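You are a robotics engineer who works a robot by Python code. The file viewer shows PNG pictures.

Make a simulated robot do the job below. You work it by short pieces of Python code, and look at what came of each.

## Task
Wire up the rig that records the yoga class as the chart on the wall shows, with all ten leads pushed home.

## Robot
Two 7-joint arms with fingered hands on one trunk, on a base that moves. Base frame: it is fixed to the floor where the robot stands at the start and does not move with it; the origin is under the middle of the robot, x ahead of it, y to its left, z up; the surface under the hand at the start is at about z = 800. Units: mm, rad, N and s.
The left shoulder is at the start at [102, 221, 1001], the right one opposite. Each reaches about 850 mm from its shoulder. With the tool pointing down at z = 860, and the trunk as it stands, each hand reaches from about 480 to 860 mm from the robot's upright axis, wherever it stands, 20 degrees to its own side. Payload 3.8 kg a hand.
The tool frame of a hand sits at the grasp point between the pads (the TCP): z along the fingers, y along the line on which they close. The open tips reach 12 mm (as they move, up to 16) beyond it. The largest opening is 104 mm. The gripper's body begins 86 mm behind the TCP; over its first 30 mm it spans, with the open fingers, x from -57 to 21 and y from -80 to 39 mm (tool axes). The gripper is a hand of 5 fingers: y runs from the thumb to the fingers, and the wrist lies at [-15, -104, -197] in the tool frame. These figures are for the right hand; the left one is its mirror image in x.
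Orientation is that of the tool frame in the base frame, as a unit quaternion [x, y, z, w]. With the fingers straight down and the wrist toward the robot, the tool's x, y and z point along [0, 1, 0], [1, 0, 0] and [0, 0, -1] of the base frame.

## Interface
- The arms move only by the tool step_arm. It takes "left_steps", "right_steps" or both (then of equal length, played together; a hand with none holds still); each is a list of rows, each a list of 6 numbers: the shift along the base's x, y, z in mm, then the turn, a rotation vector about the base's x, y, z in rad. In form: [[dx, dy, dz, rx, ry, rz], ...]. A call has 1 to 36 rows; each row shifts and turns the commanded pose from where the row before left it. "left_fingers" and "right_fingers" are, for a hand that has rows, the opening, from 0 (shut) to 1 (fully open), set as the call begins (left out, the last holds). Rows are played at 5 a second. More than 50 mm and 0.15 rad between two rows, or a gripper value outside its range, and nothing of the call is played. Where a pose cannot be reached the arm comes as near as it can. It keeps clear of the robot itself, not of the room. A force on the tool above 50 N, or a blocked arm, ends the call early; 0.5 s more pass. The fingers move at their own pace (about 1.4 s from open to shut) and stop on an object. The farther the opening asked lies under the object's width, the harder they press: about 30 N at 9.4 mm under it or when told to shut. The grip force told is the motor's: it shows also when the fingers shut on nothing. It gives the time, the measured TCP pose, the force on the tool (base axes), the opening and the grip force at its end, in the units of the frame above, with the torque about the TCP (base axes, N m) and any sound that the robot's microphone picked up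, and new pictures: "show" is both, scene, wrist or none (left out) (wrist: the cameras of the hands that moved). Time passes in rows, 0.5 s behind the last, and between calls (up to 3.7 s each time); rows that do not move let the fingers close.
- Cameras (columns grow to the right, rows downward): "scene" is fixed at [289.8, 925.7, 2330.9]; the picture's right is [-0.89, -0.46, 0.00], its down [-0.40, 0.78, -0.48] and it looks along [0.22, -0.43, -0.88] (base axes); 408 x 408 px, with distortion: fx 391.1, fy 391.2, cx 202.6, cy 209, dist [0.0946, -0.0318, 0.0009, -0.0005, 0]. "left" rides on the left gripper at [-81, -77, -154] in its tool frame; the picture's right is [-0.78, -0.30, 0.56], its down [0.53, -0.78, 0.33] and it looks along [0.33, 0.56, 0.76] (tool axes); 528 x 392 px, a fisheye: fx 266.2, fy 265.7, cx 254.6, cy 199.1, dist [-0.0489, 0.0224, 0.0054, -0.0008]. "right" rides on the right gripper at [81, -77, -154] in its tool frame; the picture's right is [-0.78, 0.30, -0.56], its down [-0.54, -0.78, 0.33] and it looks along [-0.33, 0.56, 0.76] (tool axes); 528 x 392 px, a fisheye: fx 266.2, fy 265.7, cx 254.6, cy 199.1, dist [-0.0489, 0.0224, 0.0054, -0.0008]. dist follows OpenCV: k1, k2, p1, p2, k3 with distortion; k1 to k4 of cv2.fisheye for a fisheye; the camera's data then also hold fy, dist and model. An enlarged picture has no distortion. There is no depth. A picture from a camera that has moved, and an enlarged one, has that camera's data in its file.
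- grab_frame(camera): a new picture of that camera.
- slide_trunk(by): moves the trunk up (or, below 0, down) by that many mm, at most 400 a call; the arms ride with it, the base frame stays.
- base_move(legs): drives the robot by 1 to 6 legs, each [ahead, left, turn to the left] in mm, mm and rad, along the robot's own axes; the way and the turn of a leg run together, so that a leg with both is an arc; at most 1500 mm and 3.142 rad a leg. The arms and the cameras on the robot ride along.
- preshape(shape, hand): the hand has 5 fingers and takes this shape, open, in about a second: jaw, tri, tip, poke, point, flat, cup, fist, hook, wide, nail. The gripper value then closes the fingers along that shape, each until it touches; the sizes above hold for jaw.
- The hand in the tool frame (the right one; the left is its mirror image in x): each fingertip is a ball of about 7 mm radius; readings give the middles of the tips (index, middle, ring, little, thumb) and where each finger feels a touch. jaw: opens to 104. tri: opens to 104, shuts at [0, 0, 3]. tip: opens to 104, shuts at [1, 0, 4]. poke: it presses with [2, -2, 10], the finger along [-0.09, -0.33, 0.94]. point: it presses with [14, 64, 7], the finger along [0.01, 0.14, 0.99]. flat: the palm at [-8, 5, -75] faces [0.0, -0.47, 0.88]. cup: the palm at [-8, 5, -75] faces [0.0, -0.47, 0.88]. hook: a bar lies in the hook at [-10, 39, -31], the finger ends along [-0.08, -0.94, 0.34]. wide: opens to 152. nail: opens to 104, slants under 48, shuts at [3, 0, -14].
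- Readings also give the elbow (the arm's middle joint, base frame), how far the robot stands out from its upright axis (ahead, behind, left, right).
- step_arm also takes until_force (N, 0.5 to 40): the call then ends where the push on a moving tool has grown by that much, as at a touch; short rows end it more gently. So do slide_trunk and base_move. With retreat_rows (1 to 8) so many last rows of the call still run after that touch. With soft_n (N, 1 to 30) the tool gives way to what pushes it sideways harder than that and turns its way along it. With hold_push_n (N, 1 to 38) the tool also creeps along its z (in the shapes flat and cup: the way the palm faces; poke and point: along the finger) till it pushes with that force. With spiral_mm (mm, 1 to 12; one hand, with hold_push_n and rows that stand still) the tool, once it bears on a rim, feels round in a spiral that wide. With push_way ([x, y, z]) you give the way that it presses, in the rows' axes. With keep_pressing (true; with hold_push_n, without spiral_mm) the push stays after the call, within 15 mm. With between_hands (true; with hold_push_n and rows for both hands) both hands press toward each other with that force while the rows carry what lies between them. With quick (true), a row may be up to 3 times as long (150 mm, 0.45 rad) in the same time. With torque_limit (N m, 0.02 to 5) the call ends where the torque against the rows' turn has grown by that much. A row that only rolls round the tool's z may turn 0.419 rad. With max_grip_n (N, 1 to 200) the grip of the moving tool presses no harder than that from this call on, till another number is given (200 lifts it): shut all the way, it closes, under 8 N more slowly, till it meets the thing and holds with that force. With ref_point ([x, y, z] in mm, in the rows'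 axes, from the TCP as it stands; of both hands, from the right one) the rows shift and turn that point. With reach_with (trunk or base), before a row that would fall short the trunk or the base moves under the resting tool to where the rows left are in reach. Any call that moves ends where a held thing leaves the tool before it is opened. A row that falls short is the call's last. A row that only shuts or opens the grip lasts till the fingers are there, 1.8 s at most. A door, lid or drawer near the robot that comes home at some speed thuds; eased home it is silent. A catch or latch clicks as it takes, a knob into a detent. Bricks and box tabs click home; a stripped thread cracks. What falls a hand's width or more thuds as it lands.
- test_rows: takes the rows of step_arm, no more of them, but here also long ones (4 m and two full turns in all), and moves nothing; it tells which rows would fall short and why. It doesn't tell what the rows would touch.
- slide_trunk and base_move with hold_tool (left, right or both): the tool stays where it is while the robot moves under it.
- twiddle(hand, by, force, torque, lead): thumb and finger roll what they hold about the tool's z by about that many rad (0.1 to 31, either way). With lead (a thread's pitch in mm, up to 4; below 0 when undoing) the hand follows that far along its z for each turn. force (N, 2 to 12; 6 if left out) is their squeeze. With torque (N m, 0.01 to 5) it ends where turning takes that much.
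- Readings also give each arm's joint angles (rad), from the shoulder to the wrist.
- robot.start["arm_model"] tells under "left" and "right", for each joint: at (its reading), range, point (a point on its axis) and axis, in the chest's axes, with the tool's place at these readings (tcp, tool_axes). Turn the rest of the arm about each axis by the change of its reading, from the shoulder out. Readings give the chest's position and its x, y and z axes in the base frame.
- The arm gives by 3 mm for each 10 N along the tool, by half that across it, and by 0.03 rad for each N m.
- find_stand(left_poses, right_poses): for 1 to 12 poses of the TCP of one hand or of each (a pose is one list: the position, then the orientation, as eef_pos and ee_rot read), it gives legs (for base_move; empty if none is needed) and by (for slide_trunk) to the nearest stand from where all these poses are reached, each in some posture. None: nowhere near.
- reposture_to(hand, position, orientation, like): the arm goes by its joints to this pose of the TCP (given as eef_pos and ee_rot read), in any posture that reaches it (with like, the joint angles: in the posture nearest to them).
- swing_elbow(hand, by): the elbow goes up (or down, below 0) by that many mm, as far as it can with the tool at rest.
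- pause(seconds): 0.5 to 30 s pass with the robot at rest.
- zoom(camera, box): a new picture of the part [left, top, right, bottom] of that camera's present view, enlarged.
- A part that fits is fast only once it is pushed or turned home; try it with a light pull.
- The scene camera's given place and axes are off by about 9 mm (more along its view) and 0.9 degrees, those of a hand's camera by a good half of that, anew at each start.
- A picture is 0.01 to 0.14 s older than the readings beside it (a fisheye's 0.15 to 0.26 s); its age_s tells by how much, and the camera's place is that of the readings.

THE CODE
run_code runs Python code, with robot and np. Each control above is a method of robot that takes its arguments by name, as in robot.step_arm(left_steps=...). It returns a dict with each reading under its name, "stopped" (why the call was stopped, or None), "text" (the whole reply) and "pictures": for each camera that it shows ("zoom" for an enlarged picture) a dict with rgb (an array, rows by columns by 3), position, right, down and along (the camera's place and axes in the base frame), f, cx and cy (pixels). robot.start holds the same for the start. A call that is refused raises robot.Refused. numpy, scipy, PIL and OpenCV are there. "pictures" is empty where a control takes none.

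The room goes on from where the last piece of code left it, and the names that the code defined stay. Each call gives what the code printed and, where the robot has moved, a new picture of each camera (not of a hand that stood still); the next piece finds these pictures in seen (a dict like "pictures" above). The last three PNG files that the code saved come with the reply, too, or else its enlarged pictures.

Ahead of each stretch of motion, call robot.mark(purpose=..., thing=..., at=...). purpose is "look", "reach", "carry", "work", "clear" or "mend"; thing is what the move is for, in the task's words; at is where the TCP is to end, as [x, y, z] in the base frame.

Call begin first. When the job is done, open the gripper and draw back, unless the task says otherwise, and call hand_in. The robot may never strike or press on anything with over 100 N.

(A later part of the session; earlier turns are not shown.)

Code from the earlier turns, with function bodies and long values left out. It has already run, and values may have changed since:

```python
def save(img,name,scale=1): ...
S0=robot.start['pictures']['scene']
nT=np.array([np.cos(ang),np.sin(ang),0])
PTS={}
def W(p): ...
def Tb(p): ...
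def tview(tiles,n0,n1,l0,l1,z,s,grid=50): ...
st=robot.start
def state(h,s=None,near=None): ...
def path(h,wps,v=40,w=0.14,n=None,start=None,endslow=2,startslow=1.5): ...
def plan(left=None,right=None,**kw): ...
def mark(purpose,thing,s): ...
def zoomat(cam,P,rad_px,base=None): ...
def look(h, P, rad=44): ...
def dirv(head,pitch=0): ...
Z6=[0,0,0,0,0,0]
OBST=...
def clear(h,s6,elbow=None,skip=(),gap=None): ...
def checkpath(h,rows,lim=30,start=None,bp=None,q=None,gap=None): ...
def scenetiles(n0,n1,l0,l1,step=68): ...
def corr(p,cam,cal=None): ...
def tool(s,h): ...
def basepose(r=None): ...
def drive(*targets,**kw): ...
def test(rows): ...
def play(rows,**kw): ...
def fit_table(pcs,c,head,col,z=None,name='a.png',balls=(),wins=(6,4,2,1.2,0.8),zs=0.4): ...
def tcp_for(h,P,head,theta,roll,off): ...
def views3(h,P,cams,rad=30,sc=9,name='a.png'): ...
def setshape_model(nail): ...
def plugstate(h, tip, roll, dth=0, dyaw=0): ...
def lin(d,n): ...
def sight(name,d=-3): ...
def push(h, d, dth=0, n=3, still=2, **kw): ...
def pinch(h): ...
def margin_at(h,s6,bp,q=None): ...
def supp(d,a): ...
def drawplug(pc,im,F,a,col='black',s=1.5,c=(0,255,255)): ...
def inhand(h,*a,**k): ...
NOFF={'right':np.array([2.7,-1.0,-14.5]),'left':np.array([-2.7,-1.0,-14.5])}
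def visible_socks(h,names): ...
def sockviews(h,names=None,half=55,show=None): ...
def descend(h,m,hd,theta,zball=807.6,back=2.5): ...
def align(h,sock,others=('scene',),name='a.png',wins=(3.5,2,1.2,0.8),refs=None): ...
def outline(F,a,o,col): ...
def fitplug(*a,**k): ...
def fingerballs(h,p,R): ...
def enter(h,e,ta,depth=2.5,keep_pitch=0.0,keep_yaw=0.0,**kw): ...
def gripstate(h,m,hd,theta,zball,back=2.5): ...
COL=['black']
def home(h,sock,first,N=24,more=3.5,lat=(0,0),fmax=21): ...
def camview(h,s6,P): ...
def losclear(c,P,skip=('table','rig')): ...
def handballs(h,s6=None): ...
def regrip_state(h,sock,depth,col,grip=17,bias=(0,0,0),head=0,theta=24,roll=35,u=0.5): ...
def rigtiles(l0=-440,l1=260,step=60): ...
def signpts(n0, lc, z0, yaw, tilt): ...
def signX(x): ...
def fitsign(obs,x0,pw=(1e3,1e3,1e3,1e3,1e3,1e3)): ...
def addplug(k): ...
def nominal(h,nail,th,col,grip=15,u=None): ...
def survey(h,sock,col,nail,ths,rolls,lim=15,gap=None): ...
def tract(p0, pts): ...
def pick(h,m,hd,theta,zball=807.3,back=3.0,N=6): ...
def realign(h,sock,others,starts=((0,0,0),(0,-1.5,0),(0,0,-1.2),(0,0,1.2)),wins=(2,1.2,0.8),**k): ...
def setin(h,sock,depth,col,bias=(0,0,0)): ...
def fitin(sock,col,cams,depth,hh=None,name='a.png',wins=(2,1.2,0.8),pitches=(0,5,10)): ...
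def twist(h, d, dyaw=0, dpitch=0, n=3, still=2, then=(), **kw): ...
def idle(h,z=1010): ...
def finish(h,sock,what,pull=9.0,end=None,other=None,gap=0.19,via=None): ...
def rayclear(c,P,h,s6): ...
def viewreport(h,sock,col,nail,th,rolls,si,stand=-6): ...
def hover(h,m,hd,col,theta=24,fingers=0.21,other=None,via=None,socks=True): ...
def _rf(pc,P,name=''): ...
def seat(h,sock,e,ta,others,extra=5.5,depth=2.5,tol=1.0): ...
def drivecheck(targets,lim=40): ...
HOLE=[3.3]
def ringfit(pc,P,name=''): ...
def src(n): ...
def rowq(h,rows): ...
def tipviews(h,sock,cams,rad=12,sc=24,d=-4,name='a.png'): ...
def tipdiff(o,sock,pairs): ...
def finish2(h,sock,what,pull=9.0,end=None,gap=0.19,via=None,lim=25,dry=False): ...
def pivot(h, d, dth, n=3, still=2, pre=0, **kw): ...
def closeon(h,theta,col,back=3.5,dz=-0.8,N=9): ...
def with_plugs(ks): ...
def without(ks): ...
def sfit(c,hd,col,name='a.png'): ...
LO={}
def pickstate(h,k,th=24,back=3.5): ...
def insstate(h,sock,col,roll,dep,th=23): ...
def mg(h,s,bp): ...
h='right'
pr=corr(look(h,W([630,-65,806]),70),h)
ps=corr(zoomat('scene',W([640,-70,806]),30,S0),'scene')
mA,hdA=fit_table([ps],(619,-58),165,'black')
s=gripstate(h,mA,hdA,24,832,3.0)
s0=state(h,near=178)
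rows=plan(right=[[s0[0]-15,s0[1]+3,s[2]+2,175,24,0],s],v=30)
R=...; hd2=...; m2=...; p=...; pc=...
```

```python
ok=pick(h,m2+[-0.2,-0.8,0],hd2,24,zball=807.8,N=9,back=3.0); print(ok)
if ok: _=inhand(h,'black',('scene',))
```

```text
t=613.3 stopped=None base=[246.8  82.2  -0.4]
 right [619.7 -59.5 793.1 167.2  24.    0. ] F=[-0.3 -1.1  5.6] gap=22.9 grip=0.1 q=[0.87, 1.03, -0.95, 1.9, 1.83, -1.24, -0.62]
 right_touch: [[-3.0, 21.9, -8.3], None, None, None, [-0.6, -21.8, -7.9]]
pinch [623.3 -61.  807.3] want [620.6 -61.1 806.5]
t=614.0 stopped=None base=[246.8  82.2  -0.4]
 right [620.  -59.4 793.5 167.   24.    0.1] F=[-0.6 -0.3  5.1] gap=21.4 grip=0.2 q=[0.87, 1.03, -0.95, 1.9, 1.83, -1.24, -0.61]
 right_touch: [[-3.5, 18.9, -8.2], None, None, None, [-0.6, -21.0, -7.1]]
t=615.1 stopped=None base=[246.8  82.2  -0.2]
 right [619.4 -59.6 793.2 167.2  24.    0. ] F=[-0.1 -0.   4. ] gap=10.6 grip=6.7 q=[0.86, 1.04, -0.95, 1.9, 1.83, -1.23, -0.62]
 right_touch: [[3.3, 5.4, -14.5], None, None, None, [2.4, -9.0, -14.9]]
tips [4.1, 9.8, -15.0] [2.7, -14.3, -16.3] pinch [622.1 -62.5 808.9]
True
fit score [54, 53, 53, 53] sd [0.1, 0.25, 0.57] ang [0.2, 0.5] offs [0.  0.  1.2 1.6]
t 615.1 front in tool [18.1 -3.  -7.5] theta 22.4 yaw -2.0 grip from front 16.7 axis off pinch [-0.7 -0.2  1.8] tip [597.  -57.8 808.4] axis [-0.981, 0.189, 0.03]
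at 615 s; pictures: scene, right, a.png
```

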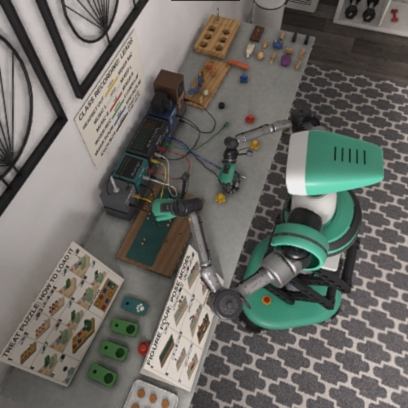

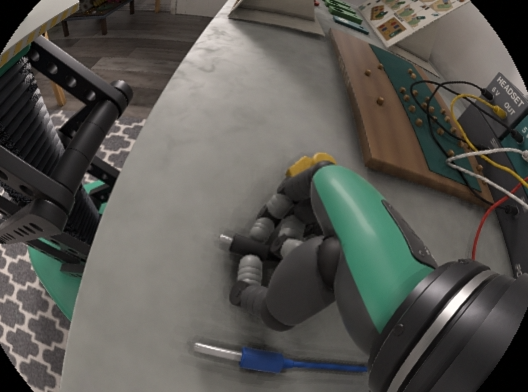

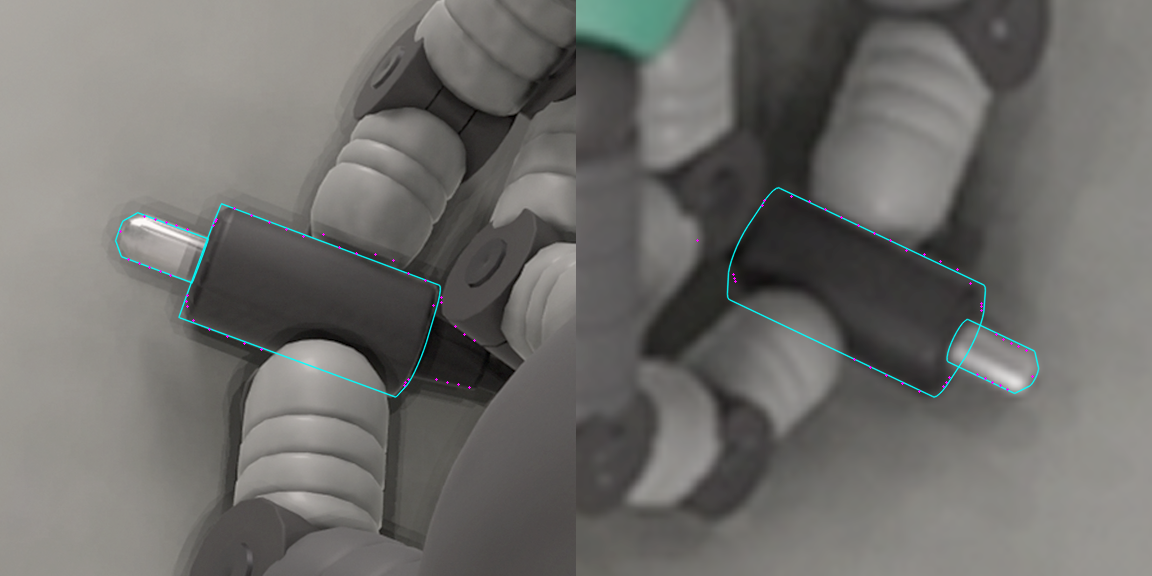

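```python
S=Tb(PTS['X12']); setshape_model(True); HOLE[0]=2.7
s1=plugstate(h,S+[-11,0,0],35); print(s1)
for dth in (0,-5):
    s2=plugstate(h,S+[16,0,0],35,dth=dth); print(margin_at(h,s2,basepose()),{k:v for k,v in clear(h,plugstate(h,S+[9.5,0,0],35,dth=dth)).items() if v[0]<25}, test({'right_steps':path(h,[[840,-150,950,55,22,20],s2],v=150,w=0.5)}))
s0=state(h,near=165)
wps=[s0+[0,0,28,0,0,0],[640,-65,885,160,24,0],[700,-75,930,135,24,2],[775,-105,950,95,23,10],[850,-160,952,48,22,22],[920,-192,922,9,22,33],s1]
rows=plan(right=wps,v=36); rows['right_steps']+=[Z6]*2
checkpath(h,rows['right_steps'],lim=25); print(test(rows))
```

```text
[ 974.4 -193.6  888.4   -2.4   21.1   35. ]
test [8] ['every row is in reach']
(0.5, [1.45, 0.12, -0.05, 0.53, 0.03, -1.51, 1.74], [591.0, -176.0, 1049.0]) {'rig': (8.2, 'tIP'), 'cam': (15.3, 'iDIP'), 'pROOM': (8.3, 'tIP')} True
test [8] ['right hand would fall short: row 8 (row 8: the arm is stretched; short by 7.0 mm and 0.035 rad; the last pose is in reach with the trunk moved by -50.0 mm; with reach_with the robot looks for a place from which the rows are in reach)']
None {'rig': (7.7, 'tIP'), 'cam': (14.6, 'iDIP'), 'pROOM': (10.7, 'tIP')} False
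right rows 28 joint margin 0.41 {'table': (12.4, 'tip', 1), 'kY1': (13.4, 'mPIP', 1), 'kY1h': (14.3, 'iPIP', 1), 'pROOM': (8.4, 'tIP', 26)}
test [28] ['every row is in reach']
True
at 615 s; pictures: scene
```

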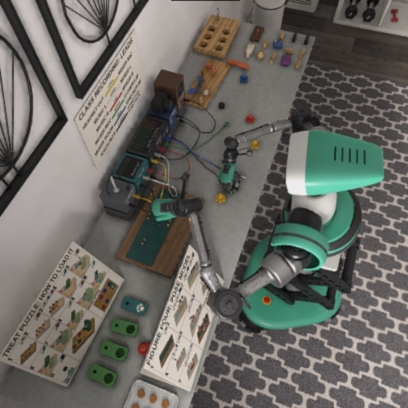

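```python
rows=plan(right=[s0+[0,0,28,0,0,0],[645,-60,888,160,24,0],[740,-35,945,118,23,4]],v=36)
checkpath(h,rows['right_steps'],lim=25)
mark('carry','black 12 V lead to mixer 12 V',s1)
if test(rows):
    r=play(rows)
    if drivecheck([(288,-15)],lim=70)>30:
        r=drive((288,-15))
        s1=plugstate(h,S+[-11,0,-3.5],35,dth=0.5)
        rows=plan(right=[[855,-170,952,55,22,20],[920,-192,920,9,22,33],s1],v=36); rows['right_steps']+=[Z6]*2
        checkpath(h,rows['right_steps'],lim=25)
        if test(rows):
            r=play(rows)
            e,ta=align(h,'X12',('scene','left'))
            tiles=scenetiles(490,1000,-500,100); save(tview(tiles,490,1000,-500,100,803,1.6),'b.png')
```

```text
right rows 10 joint margin 0.56 {'table': (12.3, 'tip', 1), 'kY1': (13.4, 'mPIP', 1), 'kY1h': (14.3, 'iPIP', 1)}
test [10] ['every row is in reach']
t=617.5 stopped=None base=[246.8  82.2  -0.4]
 right [740.4 -35.4 944.9 118.1  22.9   4. ] F=[0.3 0.7 0.6] gap=8.2 grip=3.8 q=[1.21, 0.99, -0.89, 1.96, 1.48, -1.19, 0.49]
 right_touch: [[4.3, 4.6, -13.4], None, None, None, [3.0, -6.7, -15.0]]
drive clearances {('left', 'sign'): (68.2, 'fore')}
t=619.4 stopped=None base=[281.4 -15.4  -0.8]
 left [ 848.8  165.4 1064.9  -70.3   23.7   -0.2] F=[ 1.3 -0.1 -0.9] gap=20.9 grip=0.1 q=[1.58, 1.04, -1.0, 1.99, 1.14, -1.43, 1.35]
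 right [ 781.1 -134.2  945.5  118.    22.7    3.8] F=[0.2 1.1 0.6] gap=8.2 grip=3.8 q=[1.21, 1.0, -0.89, 1.96, 1.48, -1.19, 0.48]
 right_touch: [[3.8, 4.8, -12.4], None, None, None, [1.9, -7.9, -14.7]]
right rows 20 joint margin 0.35 {'pROOM': (4.9, 'tIP', 18)}
test [20] ['every row is in reach']
t=624.1 stopped=None base=[281.4 -15.4  -0.8]
 right [ 975.7 -193.3  885.6   -2.2   21.8   34.9] F=[ 0.2 -0.1 -0.1] gap=8.5 grip=3.9 q=[1.37, 0.5, -0.99, 1.23, 0.88, -1.59, 2.38]
 right_touch: [[3.9, 4.5, -13.6], None, None, None, [3.0, -8.2, -13.2]]
fit score [68, 68, 68, 68] sd [0.1, 0.11, 0.23] ang [0.2, 0.4] offs [ 0.1 -0.  -0.1  0.  -0.1 -0. ]
rings [('right', 0.78, [-1.0, 0.2, -0.1]), ('scene', 0.92, [-1.6, -0.5, -0.3]), ('left', 0.94, [-0.5, -0.7, 0.3])]
tip - socket [-9.3 -0.8 -1.7] yaw -2.4 pitch 3.7 | theta in hand 18.6 grip from front 16.4 off pinch [-0.9  0.3  2.7] | by readings [-9.3 -0.3 -3.2]
at 624 s; pictures: scene, right, left, a.png, b.png
```

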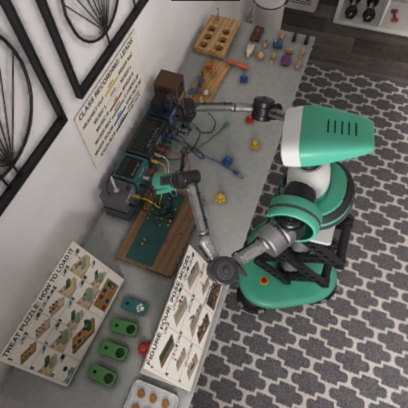

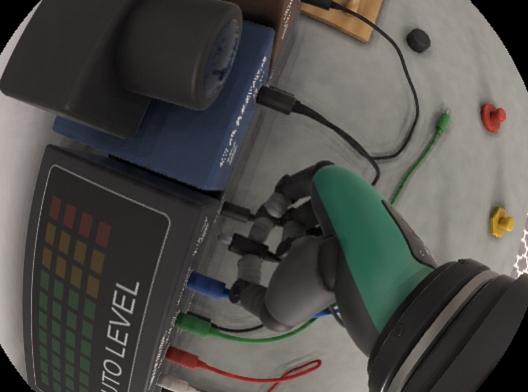

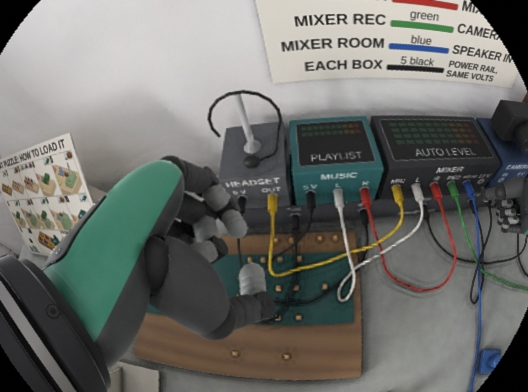

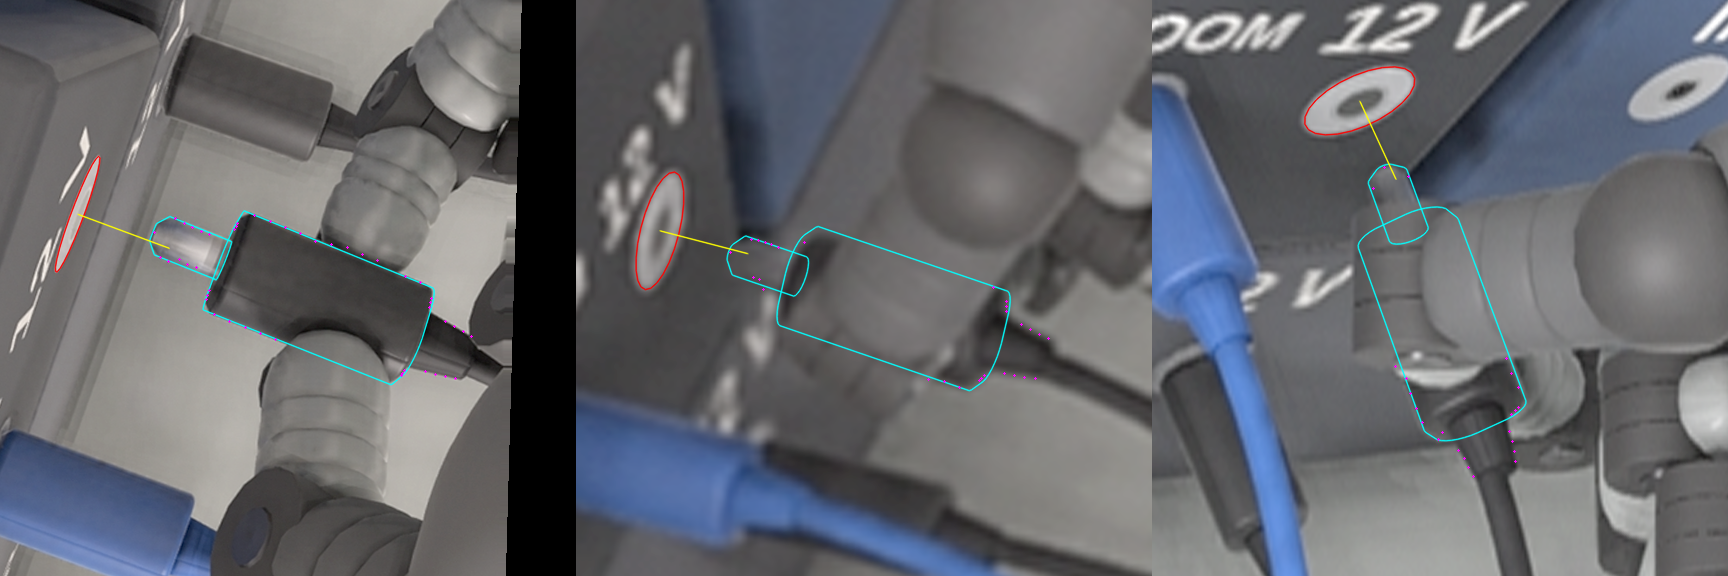

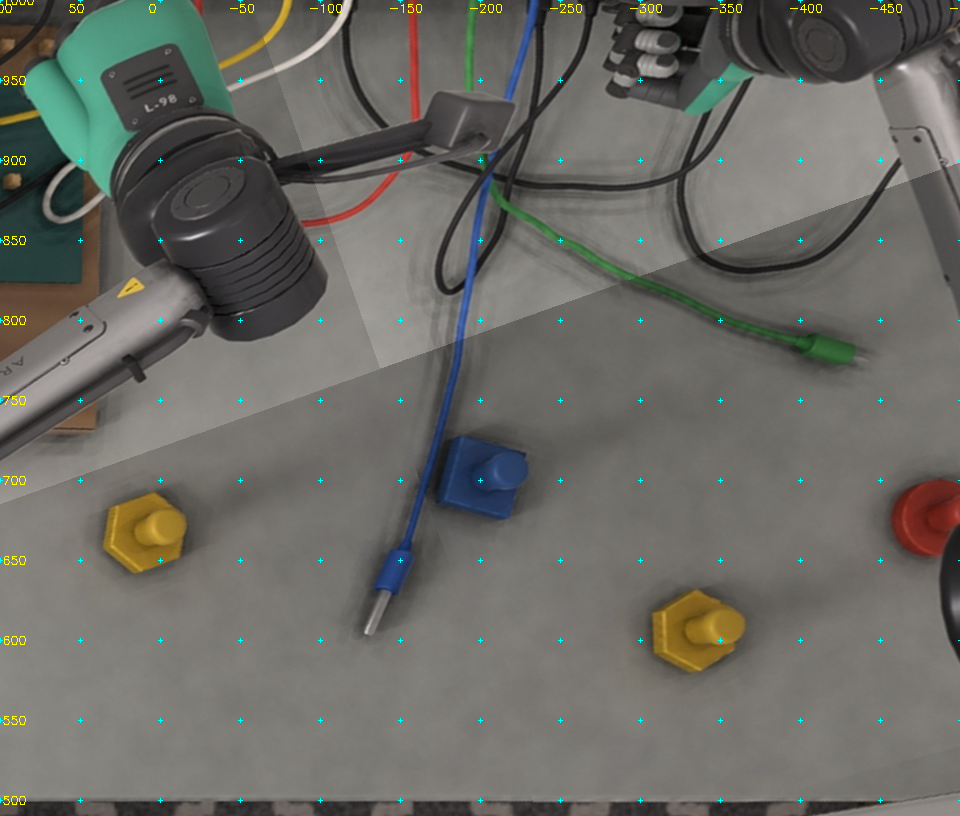

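```python
mark('work','black plug into mixer 12 V',s1+[20,0,4,0,0,0])
r=enter(h,e*[1,0.9,0.85],ta,-2.3,keep_pitch=2.2,keep_yaw=-0.8)
e,ta=realign(h,'X12',('scene','left'))
o=tipviews(h,'X12',('right','scene','left'),name='b.png')
```

```text
t=625.4 stopped=None base=[281.4 -15.4  -0.8]
 right [ 980.3 -191.5  888.9   -1.9   19.8   35. ] F=[-0.4  0.1 -0.1] gap=8.9 grip=4.4 q=[1.4, 0.46, -0.99, 1.15, 0.9, -1.6, 2.31]
 right_touch: [[3.7, 4.8, -14.0], None, None, None, [3.1, -7.8, -13.9]]
fit score [68, 68, 68, 68] sd [0.27, 0.34, 0.44] ang [0.2, 0.4] offs [ 0.6 -0.4 -0.  -0.1 -0.2  0.1]
rings [('right', 0.61, [-1.0, 0.2, -0.1]), ('scene', 0.91, [-1.7, -0.5, -0.4]), ('left', 0.89, [-0.5, -0.7, 0.3])]
tip - socket [-2.4  0.1  0.3] yaw -2.3 pitch 0.9 | theta in hand 18.8 grip from front 16.6 off pinch [-0.9 -0.3  2.6] | by readings [-4.   1.9 -0.7]
at 625 s; pictures: scene, right, a.png, b.png
```

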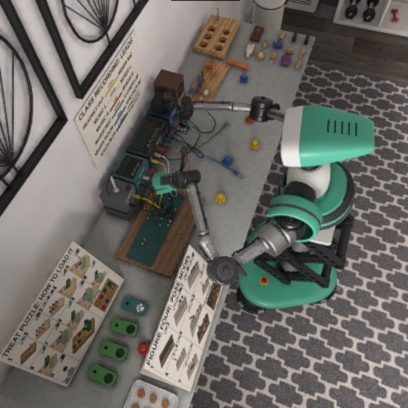

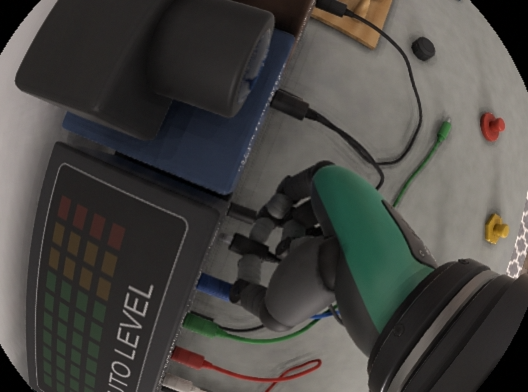

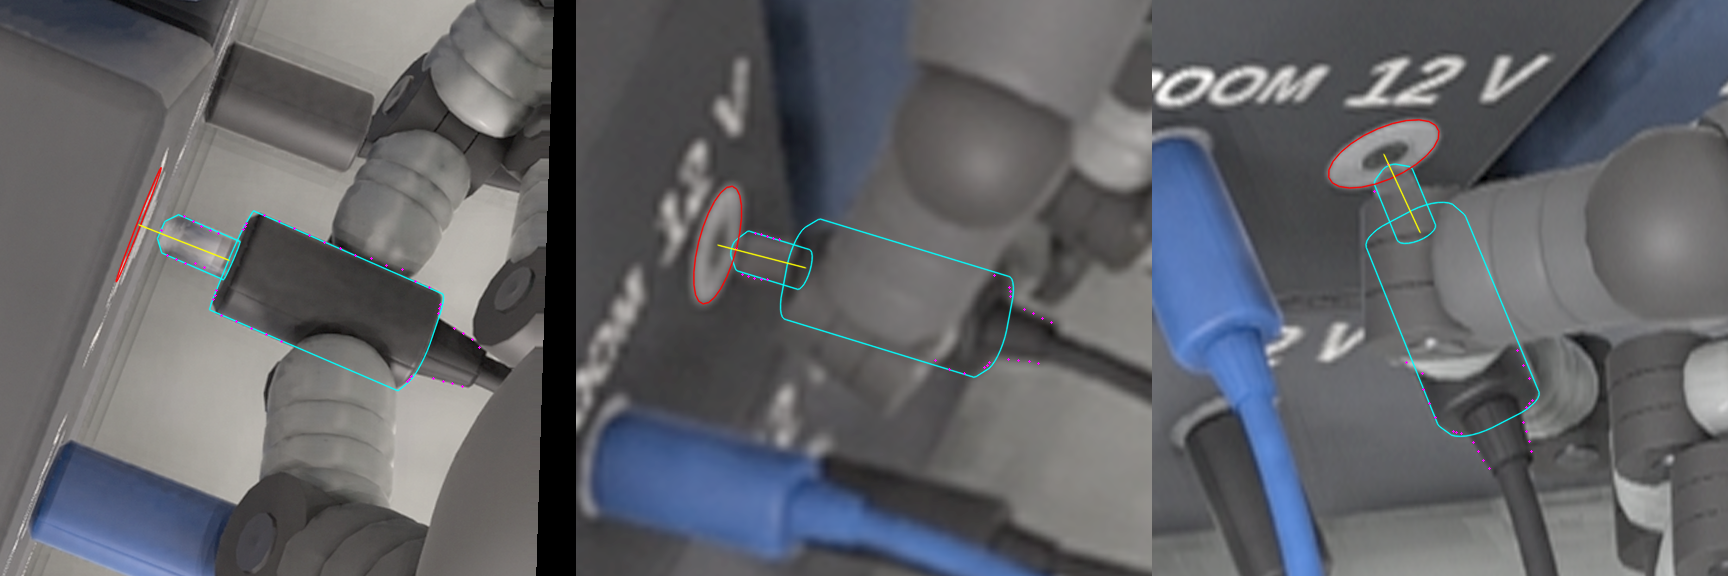

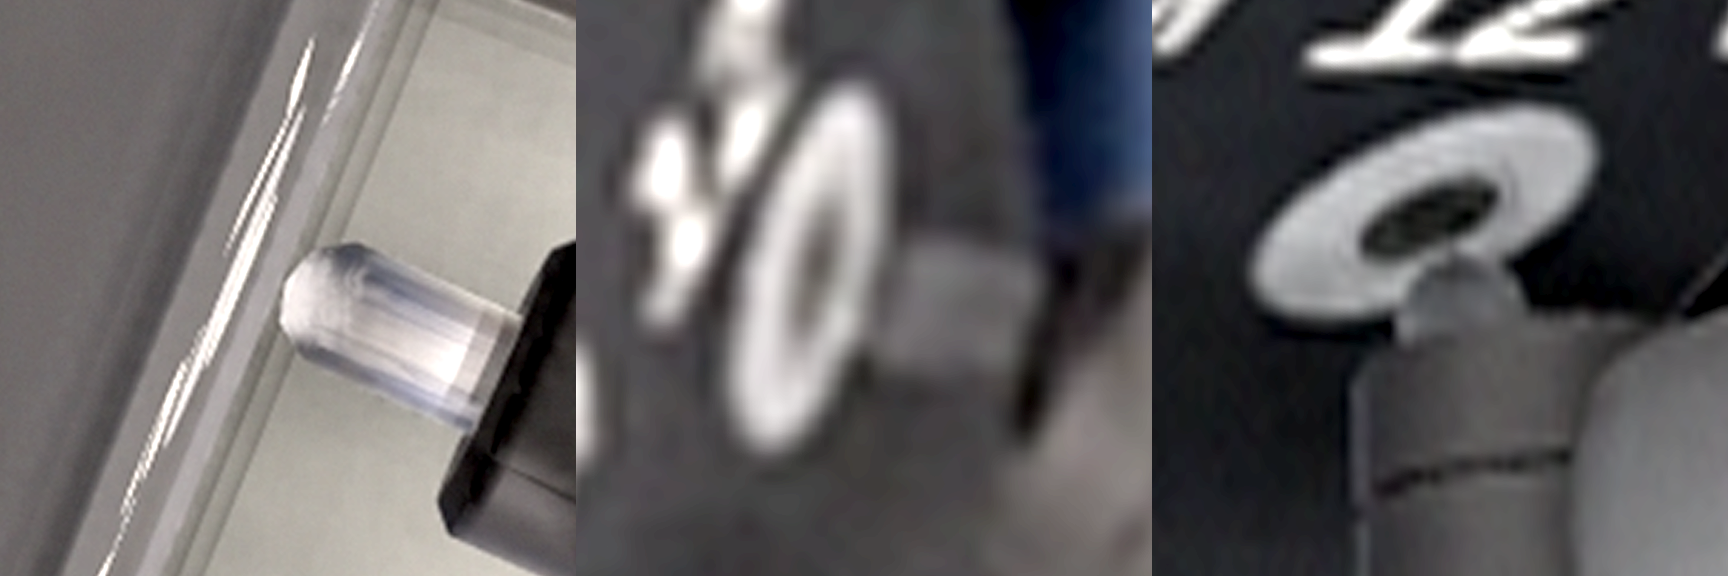

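```python
r=enter(h,np.array([-2.4,0.15,0.1]),ta,2.6,keep_pitch=0.9,keep_yaw=-0.9)
o=tipviews(h,'X12',('right','scene','left'),name='b.png')
```

```text
t=627.1 stopped=None base=[281.4 -15.4  -0.8]
 right [ 985.8 -195.2  890.8   -0.7   19.9   34.9] F=[-2.2  0.   0.3] gap=8.0 grip=4.1 q=[1.41, 0.45, -0.99, 1.12, 0.9, -1.59, 2.27]
 right_touch: [[3.2, 5.2, -14.0], None, None, None, [2.6, -7.8, -14.1]]
at 627 s; pictures: scene, right, b.png
```

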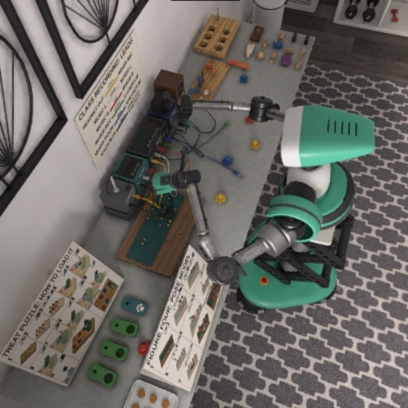

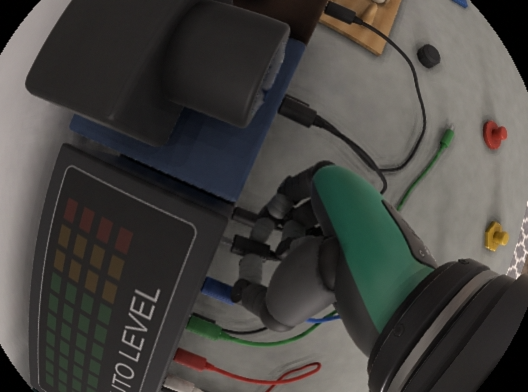

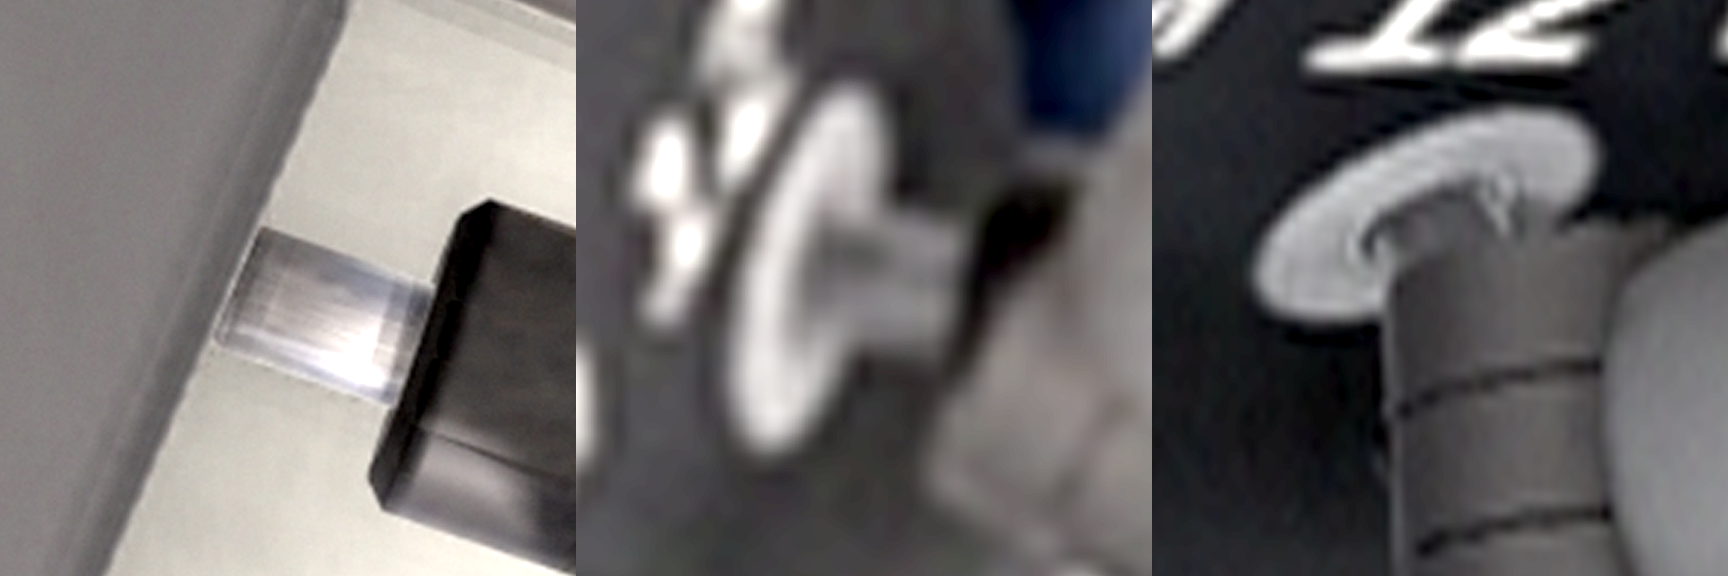

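```python
e,ta=realign(h,'X12',('scene','left'))
```

```text
fit score [59, 59, 59, 52] sd [0.28, 0.35, 0.44] ang [0.2, 0.5] offs [ 0.7 -0.3 -0.  -0.1 -0.1  0. ]
rings [('right', 0.61, [-1.0, 0.2, -0.1]), ('scene', 0.82, [-1.6, -0.3, -0.5]), ('left', 0.8, [-0.4, -0.7, 0.4])]
tip - socket [1.3 0.8 2.2] yaw 4.0 pitch 1.7 | theta in hand 21.1 grip from front 15.3 off pinch [-0.8 -0.7  1.9] | by readings [0.6 0.6 1.7]
at 627 s; pictures: a.png
```

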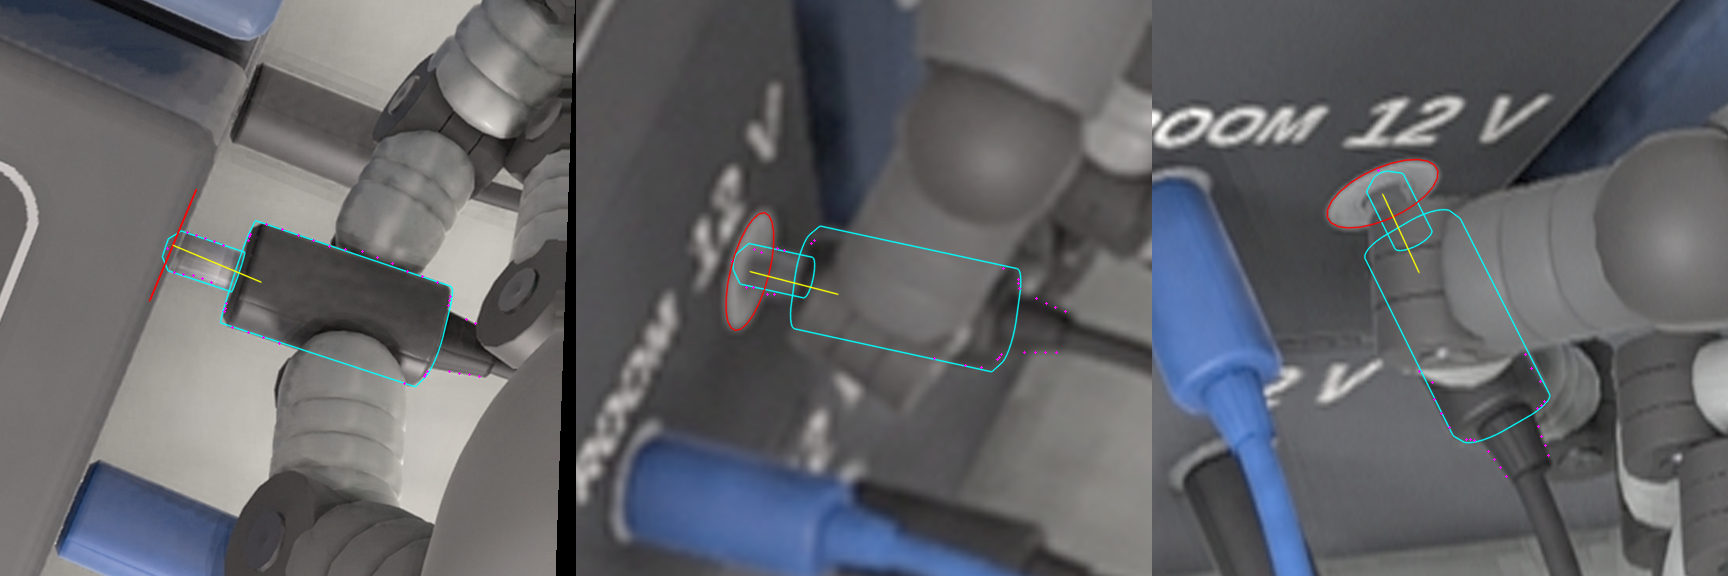

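```python
r=play({'right_steps':lin([0.8,1.6,-0.6],1)+lin([12.4,0.2,0],5)+[Z6]*2},right_fingers=0.0,max_grip_n=24)
print('pinch-S',pinch(h)-S,r.get('heard'))
views3(h,PTS['X12']-10*nT,('right','scene','left'))
```

```text
t=628.8 stopped=None base=[281.3 -15.3  -0.8]
 right [ 995.9 -192.4  889.3   -0.7   19.8   34.8] F=[-13.3   0.6   0.7] gap=7.1 grip=24.2 q=[1.43, 0.41, -0.99, 1.02, 0.89, -1.56, 2.24]
 right_touch: [[2.6, 4.9, -12.7], None, None, None, [3.3, -7.4, -13.3]]
 heard: snap
pinch-S [-16.5   0.2   1. ] snap
at 629 s; pictures: scene, right, a.png
```

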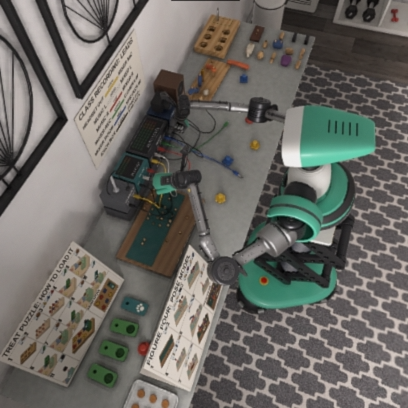

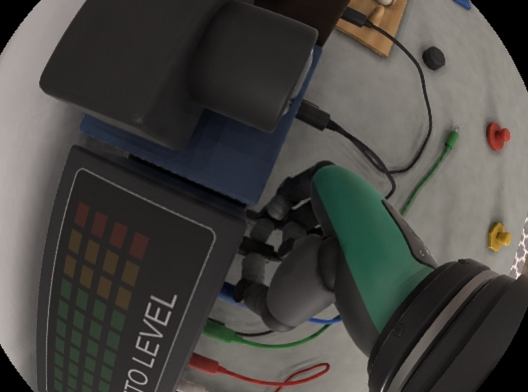

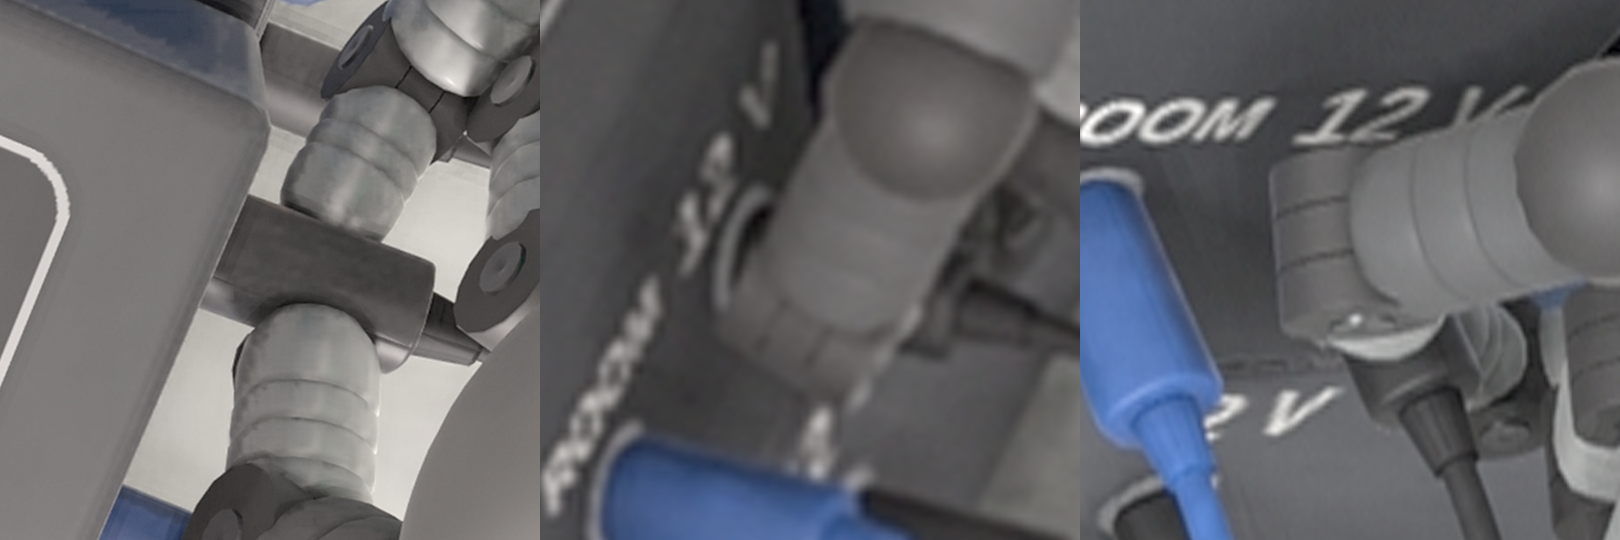

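```python
ps=corr(zoomat('scene',W([680,-165,806]),25,S0),'scene')
save(tview([ps],590,760,-260,-80,808,5,grid=10),'b.png')
LO['BR']=sfit((643,-145),157,'blue',name='c.png'); LO['GR']=sfit((782,-417),-103,'green')
setshape_model(True)
m,hd=LO['BR']
for hh,hd_ in (('right',hd),('left',hd-360),('left',hd-360+15),('left',hd-360+25)):
    for th in (24,16):
        g=m-Tb(dirv(hd))*3; s=tcp_for(hh,[g[0],g[1],807.3],hd_,th,0,NOFF[hh]); print(hh,round(hd_),th,{k:v for k,v in clear(hh,s,gap=20).items() if v[0]<25 and k!='table'},[mg(hh,s,b) for b in ((281,-15),(250,-200),(250,-400))])
```

```text
fit score [34] sd [0.16, 0.3, 0.44] ang [0.4, 0.7] offs [0. 0.]
plug centre [ 642.1 -143.8  806.3] heading 157.0 pitch 0.8
fit score [15] sd [0.27, 0.4, 0.47] ang [0.8, 1.1] offs [-0.  0.]
plug centre [ 781.1 -413.9  806.3] heading -106.9 pitch 0.0
right 157 24 {'kB1': (2.9, 'lDIP'), 'kB1h': (6.8, 'lDIP')} [0.45, 0.67, 0.39]
right 157 16 {'kB1': (10.7, 'lDIP'), 'kB1h': (7.9, 'lDIP')} [0.35, 0.59, 0.39]
left -203 24 {'kB1': (-5.5, 'lPIP'), 'kB1h': (-3.8, 'lPIP')} [0.5, 0.65, 0.5]
left -203 16 {'kB1': (2.6, 'lPIP'), 'kB1h': (-3.2, 'lPIP')} [0.57, 0.76, 0.61]
left -188 24 {'kB1': (-1.5, 'rPIP'), 'kB1h': (4.0, 'rMCP')} [0.63, 0.75, 0.59]
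left -188 16 {'kB1': (0.3, 'rPIP'), 'kB1h': (9.0, 'rPIP')} [0.67, 0.74, 0.68]
left -178 24 {'kB1': (-4.1, 'rPIP'), 'kB1h': (10.3, 'rPIP')} [0.7, 0.77, 0.65]
left -178 16 {'kB1': (-2.1, 'rPIP'), 'kB1h': (10.6, 'rPIP')} [0.73, 0.65, 0.74]
at 629 s; pictures: b.png, c.png, a.png
```

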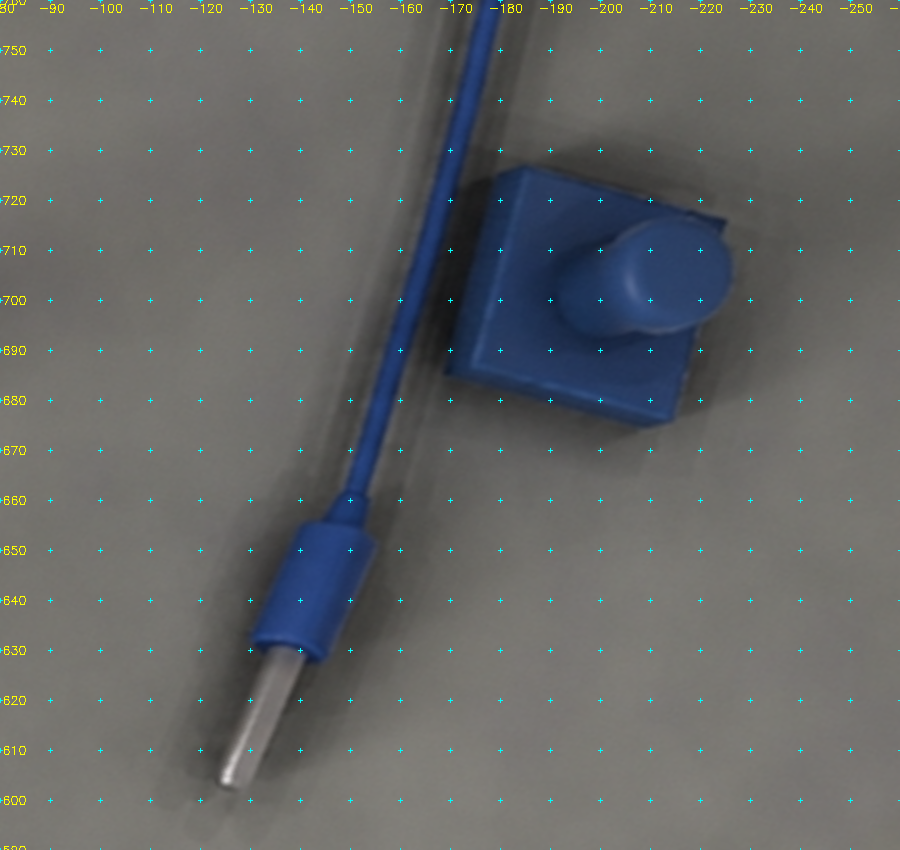

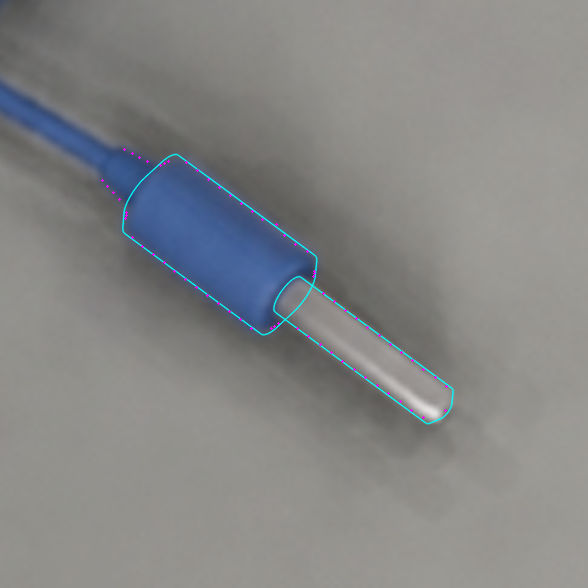

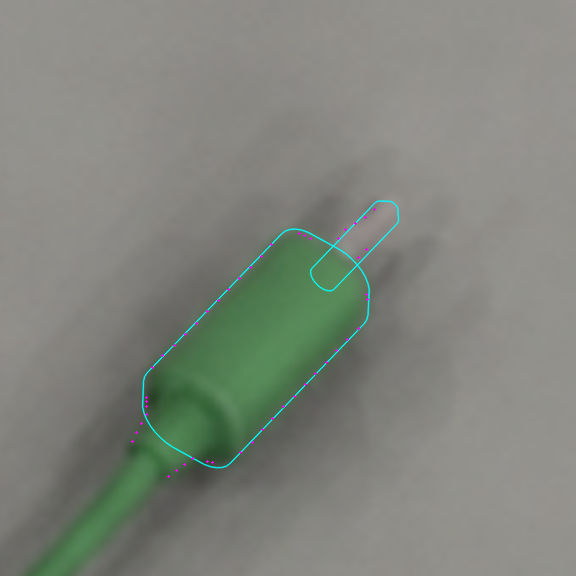

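```python
a_=np.radians(-14.0)  # square's edges
M=np.array([[np.cos(a_),-np.sin(a_),0],[np.sin(a_),np.cos(a_),0],[0,0,1]])
print(OBST['kB1'][1].round(2))
# left edge runs from (685,-171) to (726,-182)
u=np.array([41,-11,0.]);u/=np.linalg.norm(u); v=np.array([-u[1],u[0],0]); M=np.c_[u,v,[0,0,1]]
OBST['kB1']=(np.array([700.5,-197,800.5]),M,np.array([21.5,21.5,10.5])); OBST['kB1h']=(np.array([700.5,-197,817]),M,np.array([10.5,10.5,27]))
res=[]
for dh in (0,8,15,22):
  for off in (0,8,12,16):
    for th in (20,24):
        hd_=hd-360+dh; side=np.array([-np.sin(np.radians(hd_)),np.cos(np.radians(hd_)),0])  # left of heading = finger side of the left hand
        g=m-Tb(dirv(hd))*2.5-side*off; gap=2*(15+off)-14
        s=tcp_for('left',[g[0],g[1],807.3],hd_,th,0,NOFF['left']); c=clear('left',s,gap=gap)
        res.append((min(c['kB1'][0],c['kB1h'][0]),dh,off,th,gap,c['kB1'],c['kB1h'],c['kY1']))
for x in sorted(res,reverse=True)[:14]: print(x)
sS=insstate('left','SIN','blue',15,29.5,th=20); sCI=insstate('left','CIN','green',14,13.4,th=20); sG=pickstate('left','GR')
for bn in (250,288):
    for bl in (-300,-350,-400,-450,-500): print(bn,bl,[mg('left',x,(bn,bl)) for x in (s,sS,sG,sCI)])
```

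```text
[[ 1.   0.2  0. ]
 [-0.2  1.   0. ]
 [ 0.   0.   1. ]]
(6.3, 22, 16, 20, 48, (6.3, 'rPIP'), (21.4, 'rPIP'), (47.1, 't'))
(5.9, 22, 16, 24, 48, (5.9, 'rPIP'), (21.2, 'rPIP'), (47.0, 't'))
(3.0, 15, 16, 20, 48, (3.0, 'rPIP'), (17.0, 'rMCP'), (48.7, 't'))
(2.6, 22, 12, 20, 40, (2.6, 'rPIP'), (17.8, 'rPIP'), (53.4, 't'))
(2.5, 15, 16, 24, 48, (2.5, 'rPIP'), (15.2, 'rMCP'), (48.8, 't'))
(2.1, 22, 12, 24, 40, (2.1, 'rPIP'), (17.6, 'rPIP'), (53.3, 't'))
(1.6, 0, 16, 20, 48, (1.6, 'lPIP'), (7.8, 'rMCP'), (55.5, 't'))
(1.3, 8, 16, 20, 48, (1.3, 'rPIP'), (12.1, 'rMCP'), (51.3, 't'))
(0.6, 8, 16, 24, 48, (0.6, 'rPIP'), (9.3, 'rMCP'), (51.5, 't'))
(0.5, 8, 12, 20, 40, (0.5, 'rPIP'), (9.3, 'rMCP'), (57.3, 't'))
(0.5, 8, 8, 20, 32, (0.5, 'rPIP'), (7.0, 'rMCP'), (63.4, 't'))
(0.3, 15, 12, 20, 40, (0.3, 'rPIP'), (13.7, 'rMCP'), (54.9, 't'))
(-0.1, 0, 12, 20, 40, (-0.1, 'lPIP'), (4.3, 'lPIP'), (61.2, 't'))
(-0.3, 8, 12, 24, 40, (-0.3, 'rPIP'), (6.1, 'rMCP'), (57.5, 't'))
250 -300 [0.72, None, 0.79, None]
250 -350 [0.68, None, 0.8, None]
250 -400 [0.63, None, 0.72, 0.46]
250 -450 [0.57, None, 0.68, 0.59]
250 -500 [0.51, 0.44, 0.66, 0.65]
288 -300 [0.63, None, 0.75, 0.33]
288 -350 [0.67, None, 0.65, 0.5]
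288 -400 [0.65, 0.31, 0.57, 0.53]
288 -450 [0.61, 0.48, 0.53, 0.56]
288 -500 [0.53, 0.53, 0.51, 0.6]
at 629 s; pictures: none, as the robot has not moved
```

```python
x=finish2('right','X12','black plug in mixer 12 V',pull=8.0,gap=0.19,end=[775,-300,1010,78,24,0],lim=25)
print(x is None)
views3('right',PTS['X12']-10*nT,('scene','right','left'),name='b.png')
if x is None and drivecheck([(288,-465)],lim=70)>35:
    mark('reach','blue lead, second plug',s)
    r=drive((288,-465))
    LO['BR']=sfit((643,-145),157,'blue',name='c.png')
    tiles=scenetiles(490,1030,-600,100); save(tview(tiles,490,1030,-600,100,803,1.6),'a.png')
```

```text
t=630.3 stopped=None base=[281.4 -15.4  -0.8]
 right [ 993.  -193.2  890.9   -0.7   19.7   34.9] F=[ 2.1 -0.1  0.3] gap=6.8 grip=18.0 q=[1.42, 0.42, -0.98, 1.06, 0.89, -1.58, 2.25]
 right_touch: [[3.4, 5.7, -13.1], None, None, None, [3.4, -8.4, -14.9]]
right rows 15 joint margin 0.25 {'rig': (9.7, 'iDIP', 1), 'cam': (15.7, 'iDIP', 1), 'pROOM': (11.0, 'ttip', 1)}
test [15] ['every row is in reach']
t=634.6 stopped=None base=[281.4 -15.4  -0.8]
 right [ 775.9 -299.2 1009.    78.3   23.8    0.3] F=[0.  0.1 0.3] gap=20.7 grip=0.0 q=[1.19, 1.58, -0.78, 2.18, 1.44, -1.04, 1.01]
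True
drive clearances {('left', 'sign'): (69.7, 'fore')}
t=637.6 stopped=None base=[ 291.6 -467.2    0.4]
 left [ 855.8 -277.6 1069.5  -69.8   23.8   -0.3] F=[ 0.3  1.  -1.2] gap=20.9 grip=0.1 q=[1.59, 1.04, -1.0, 1.98, 1.15, -1.44, 1.35]
 right [ 785.6 -744.3 1008.9   78.6   23.9    0.2] F=[-0.6  0.1 -0.5] gap=20.7 grip=0.0 q=[1.19, 1.58, -0.78, 2.18, 1.44, -1.04, 1.01]
fit score [32] sd [0.17, 0.3, 0.44] ang [0.5, 0.8] offs [0. 0.]
plug centre [ 642.2 -143.8  806.3] heading 157.2 pitch 0.7
at 638 s; pictures: scene, right, left, b.png, c.png, a.png
```

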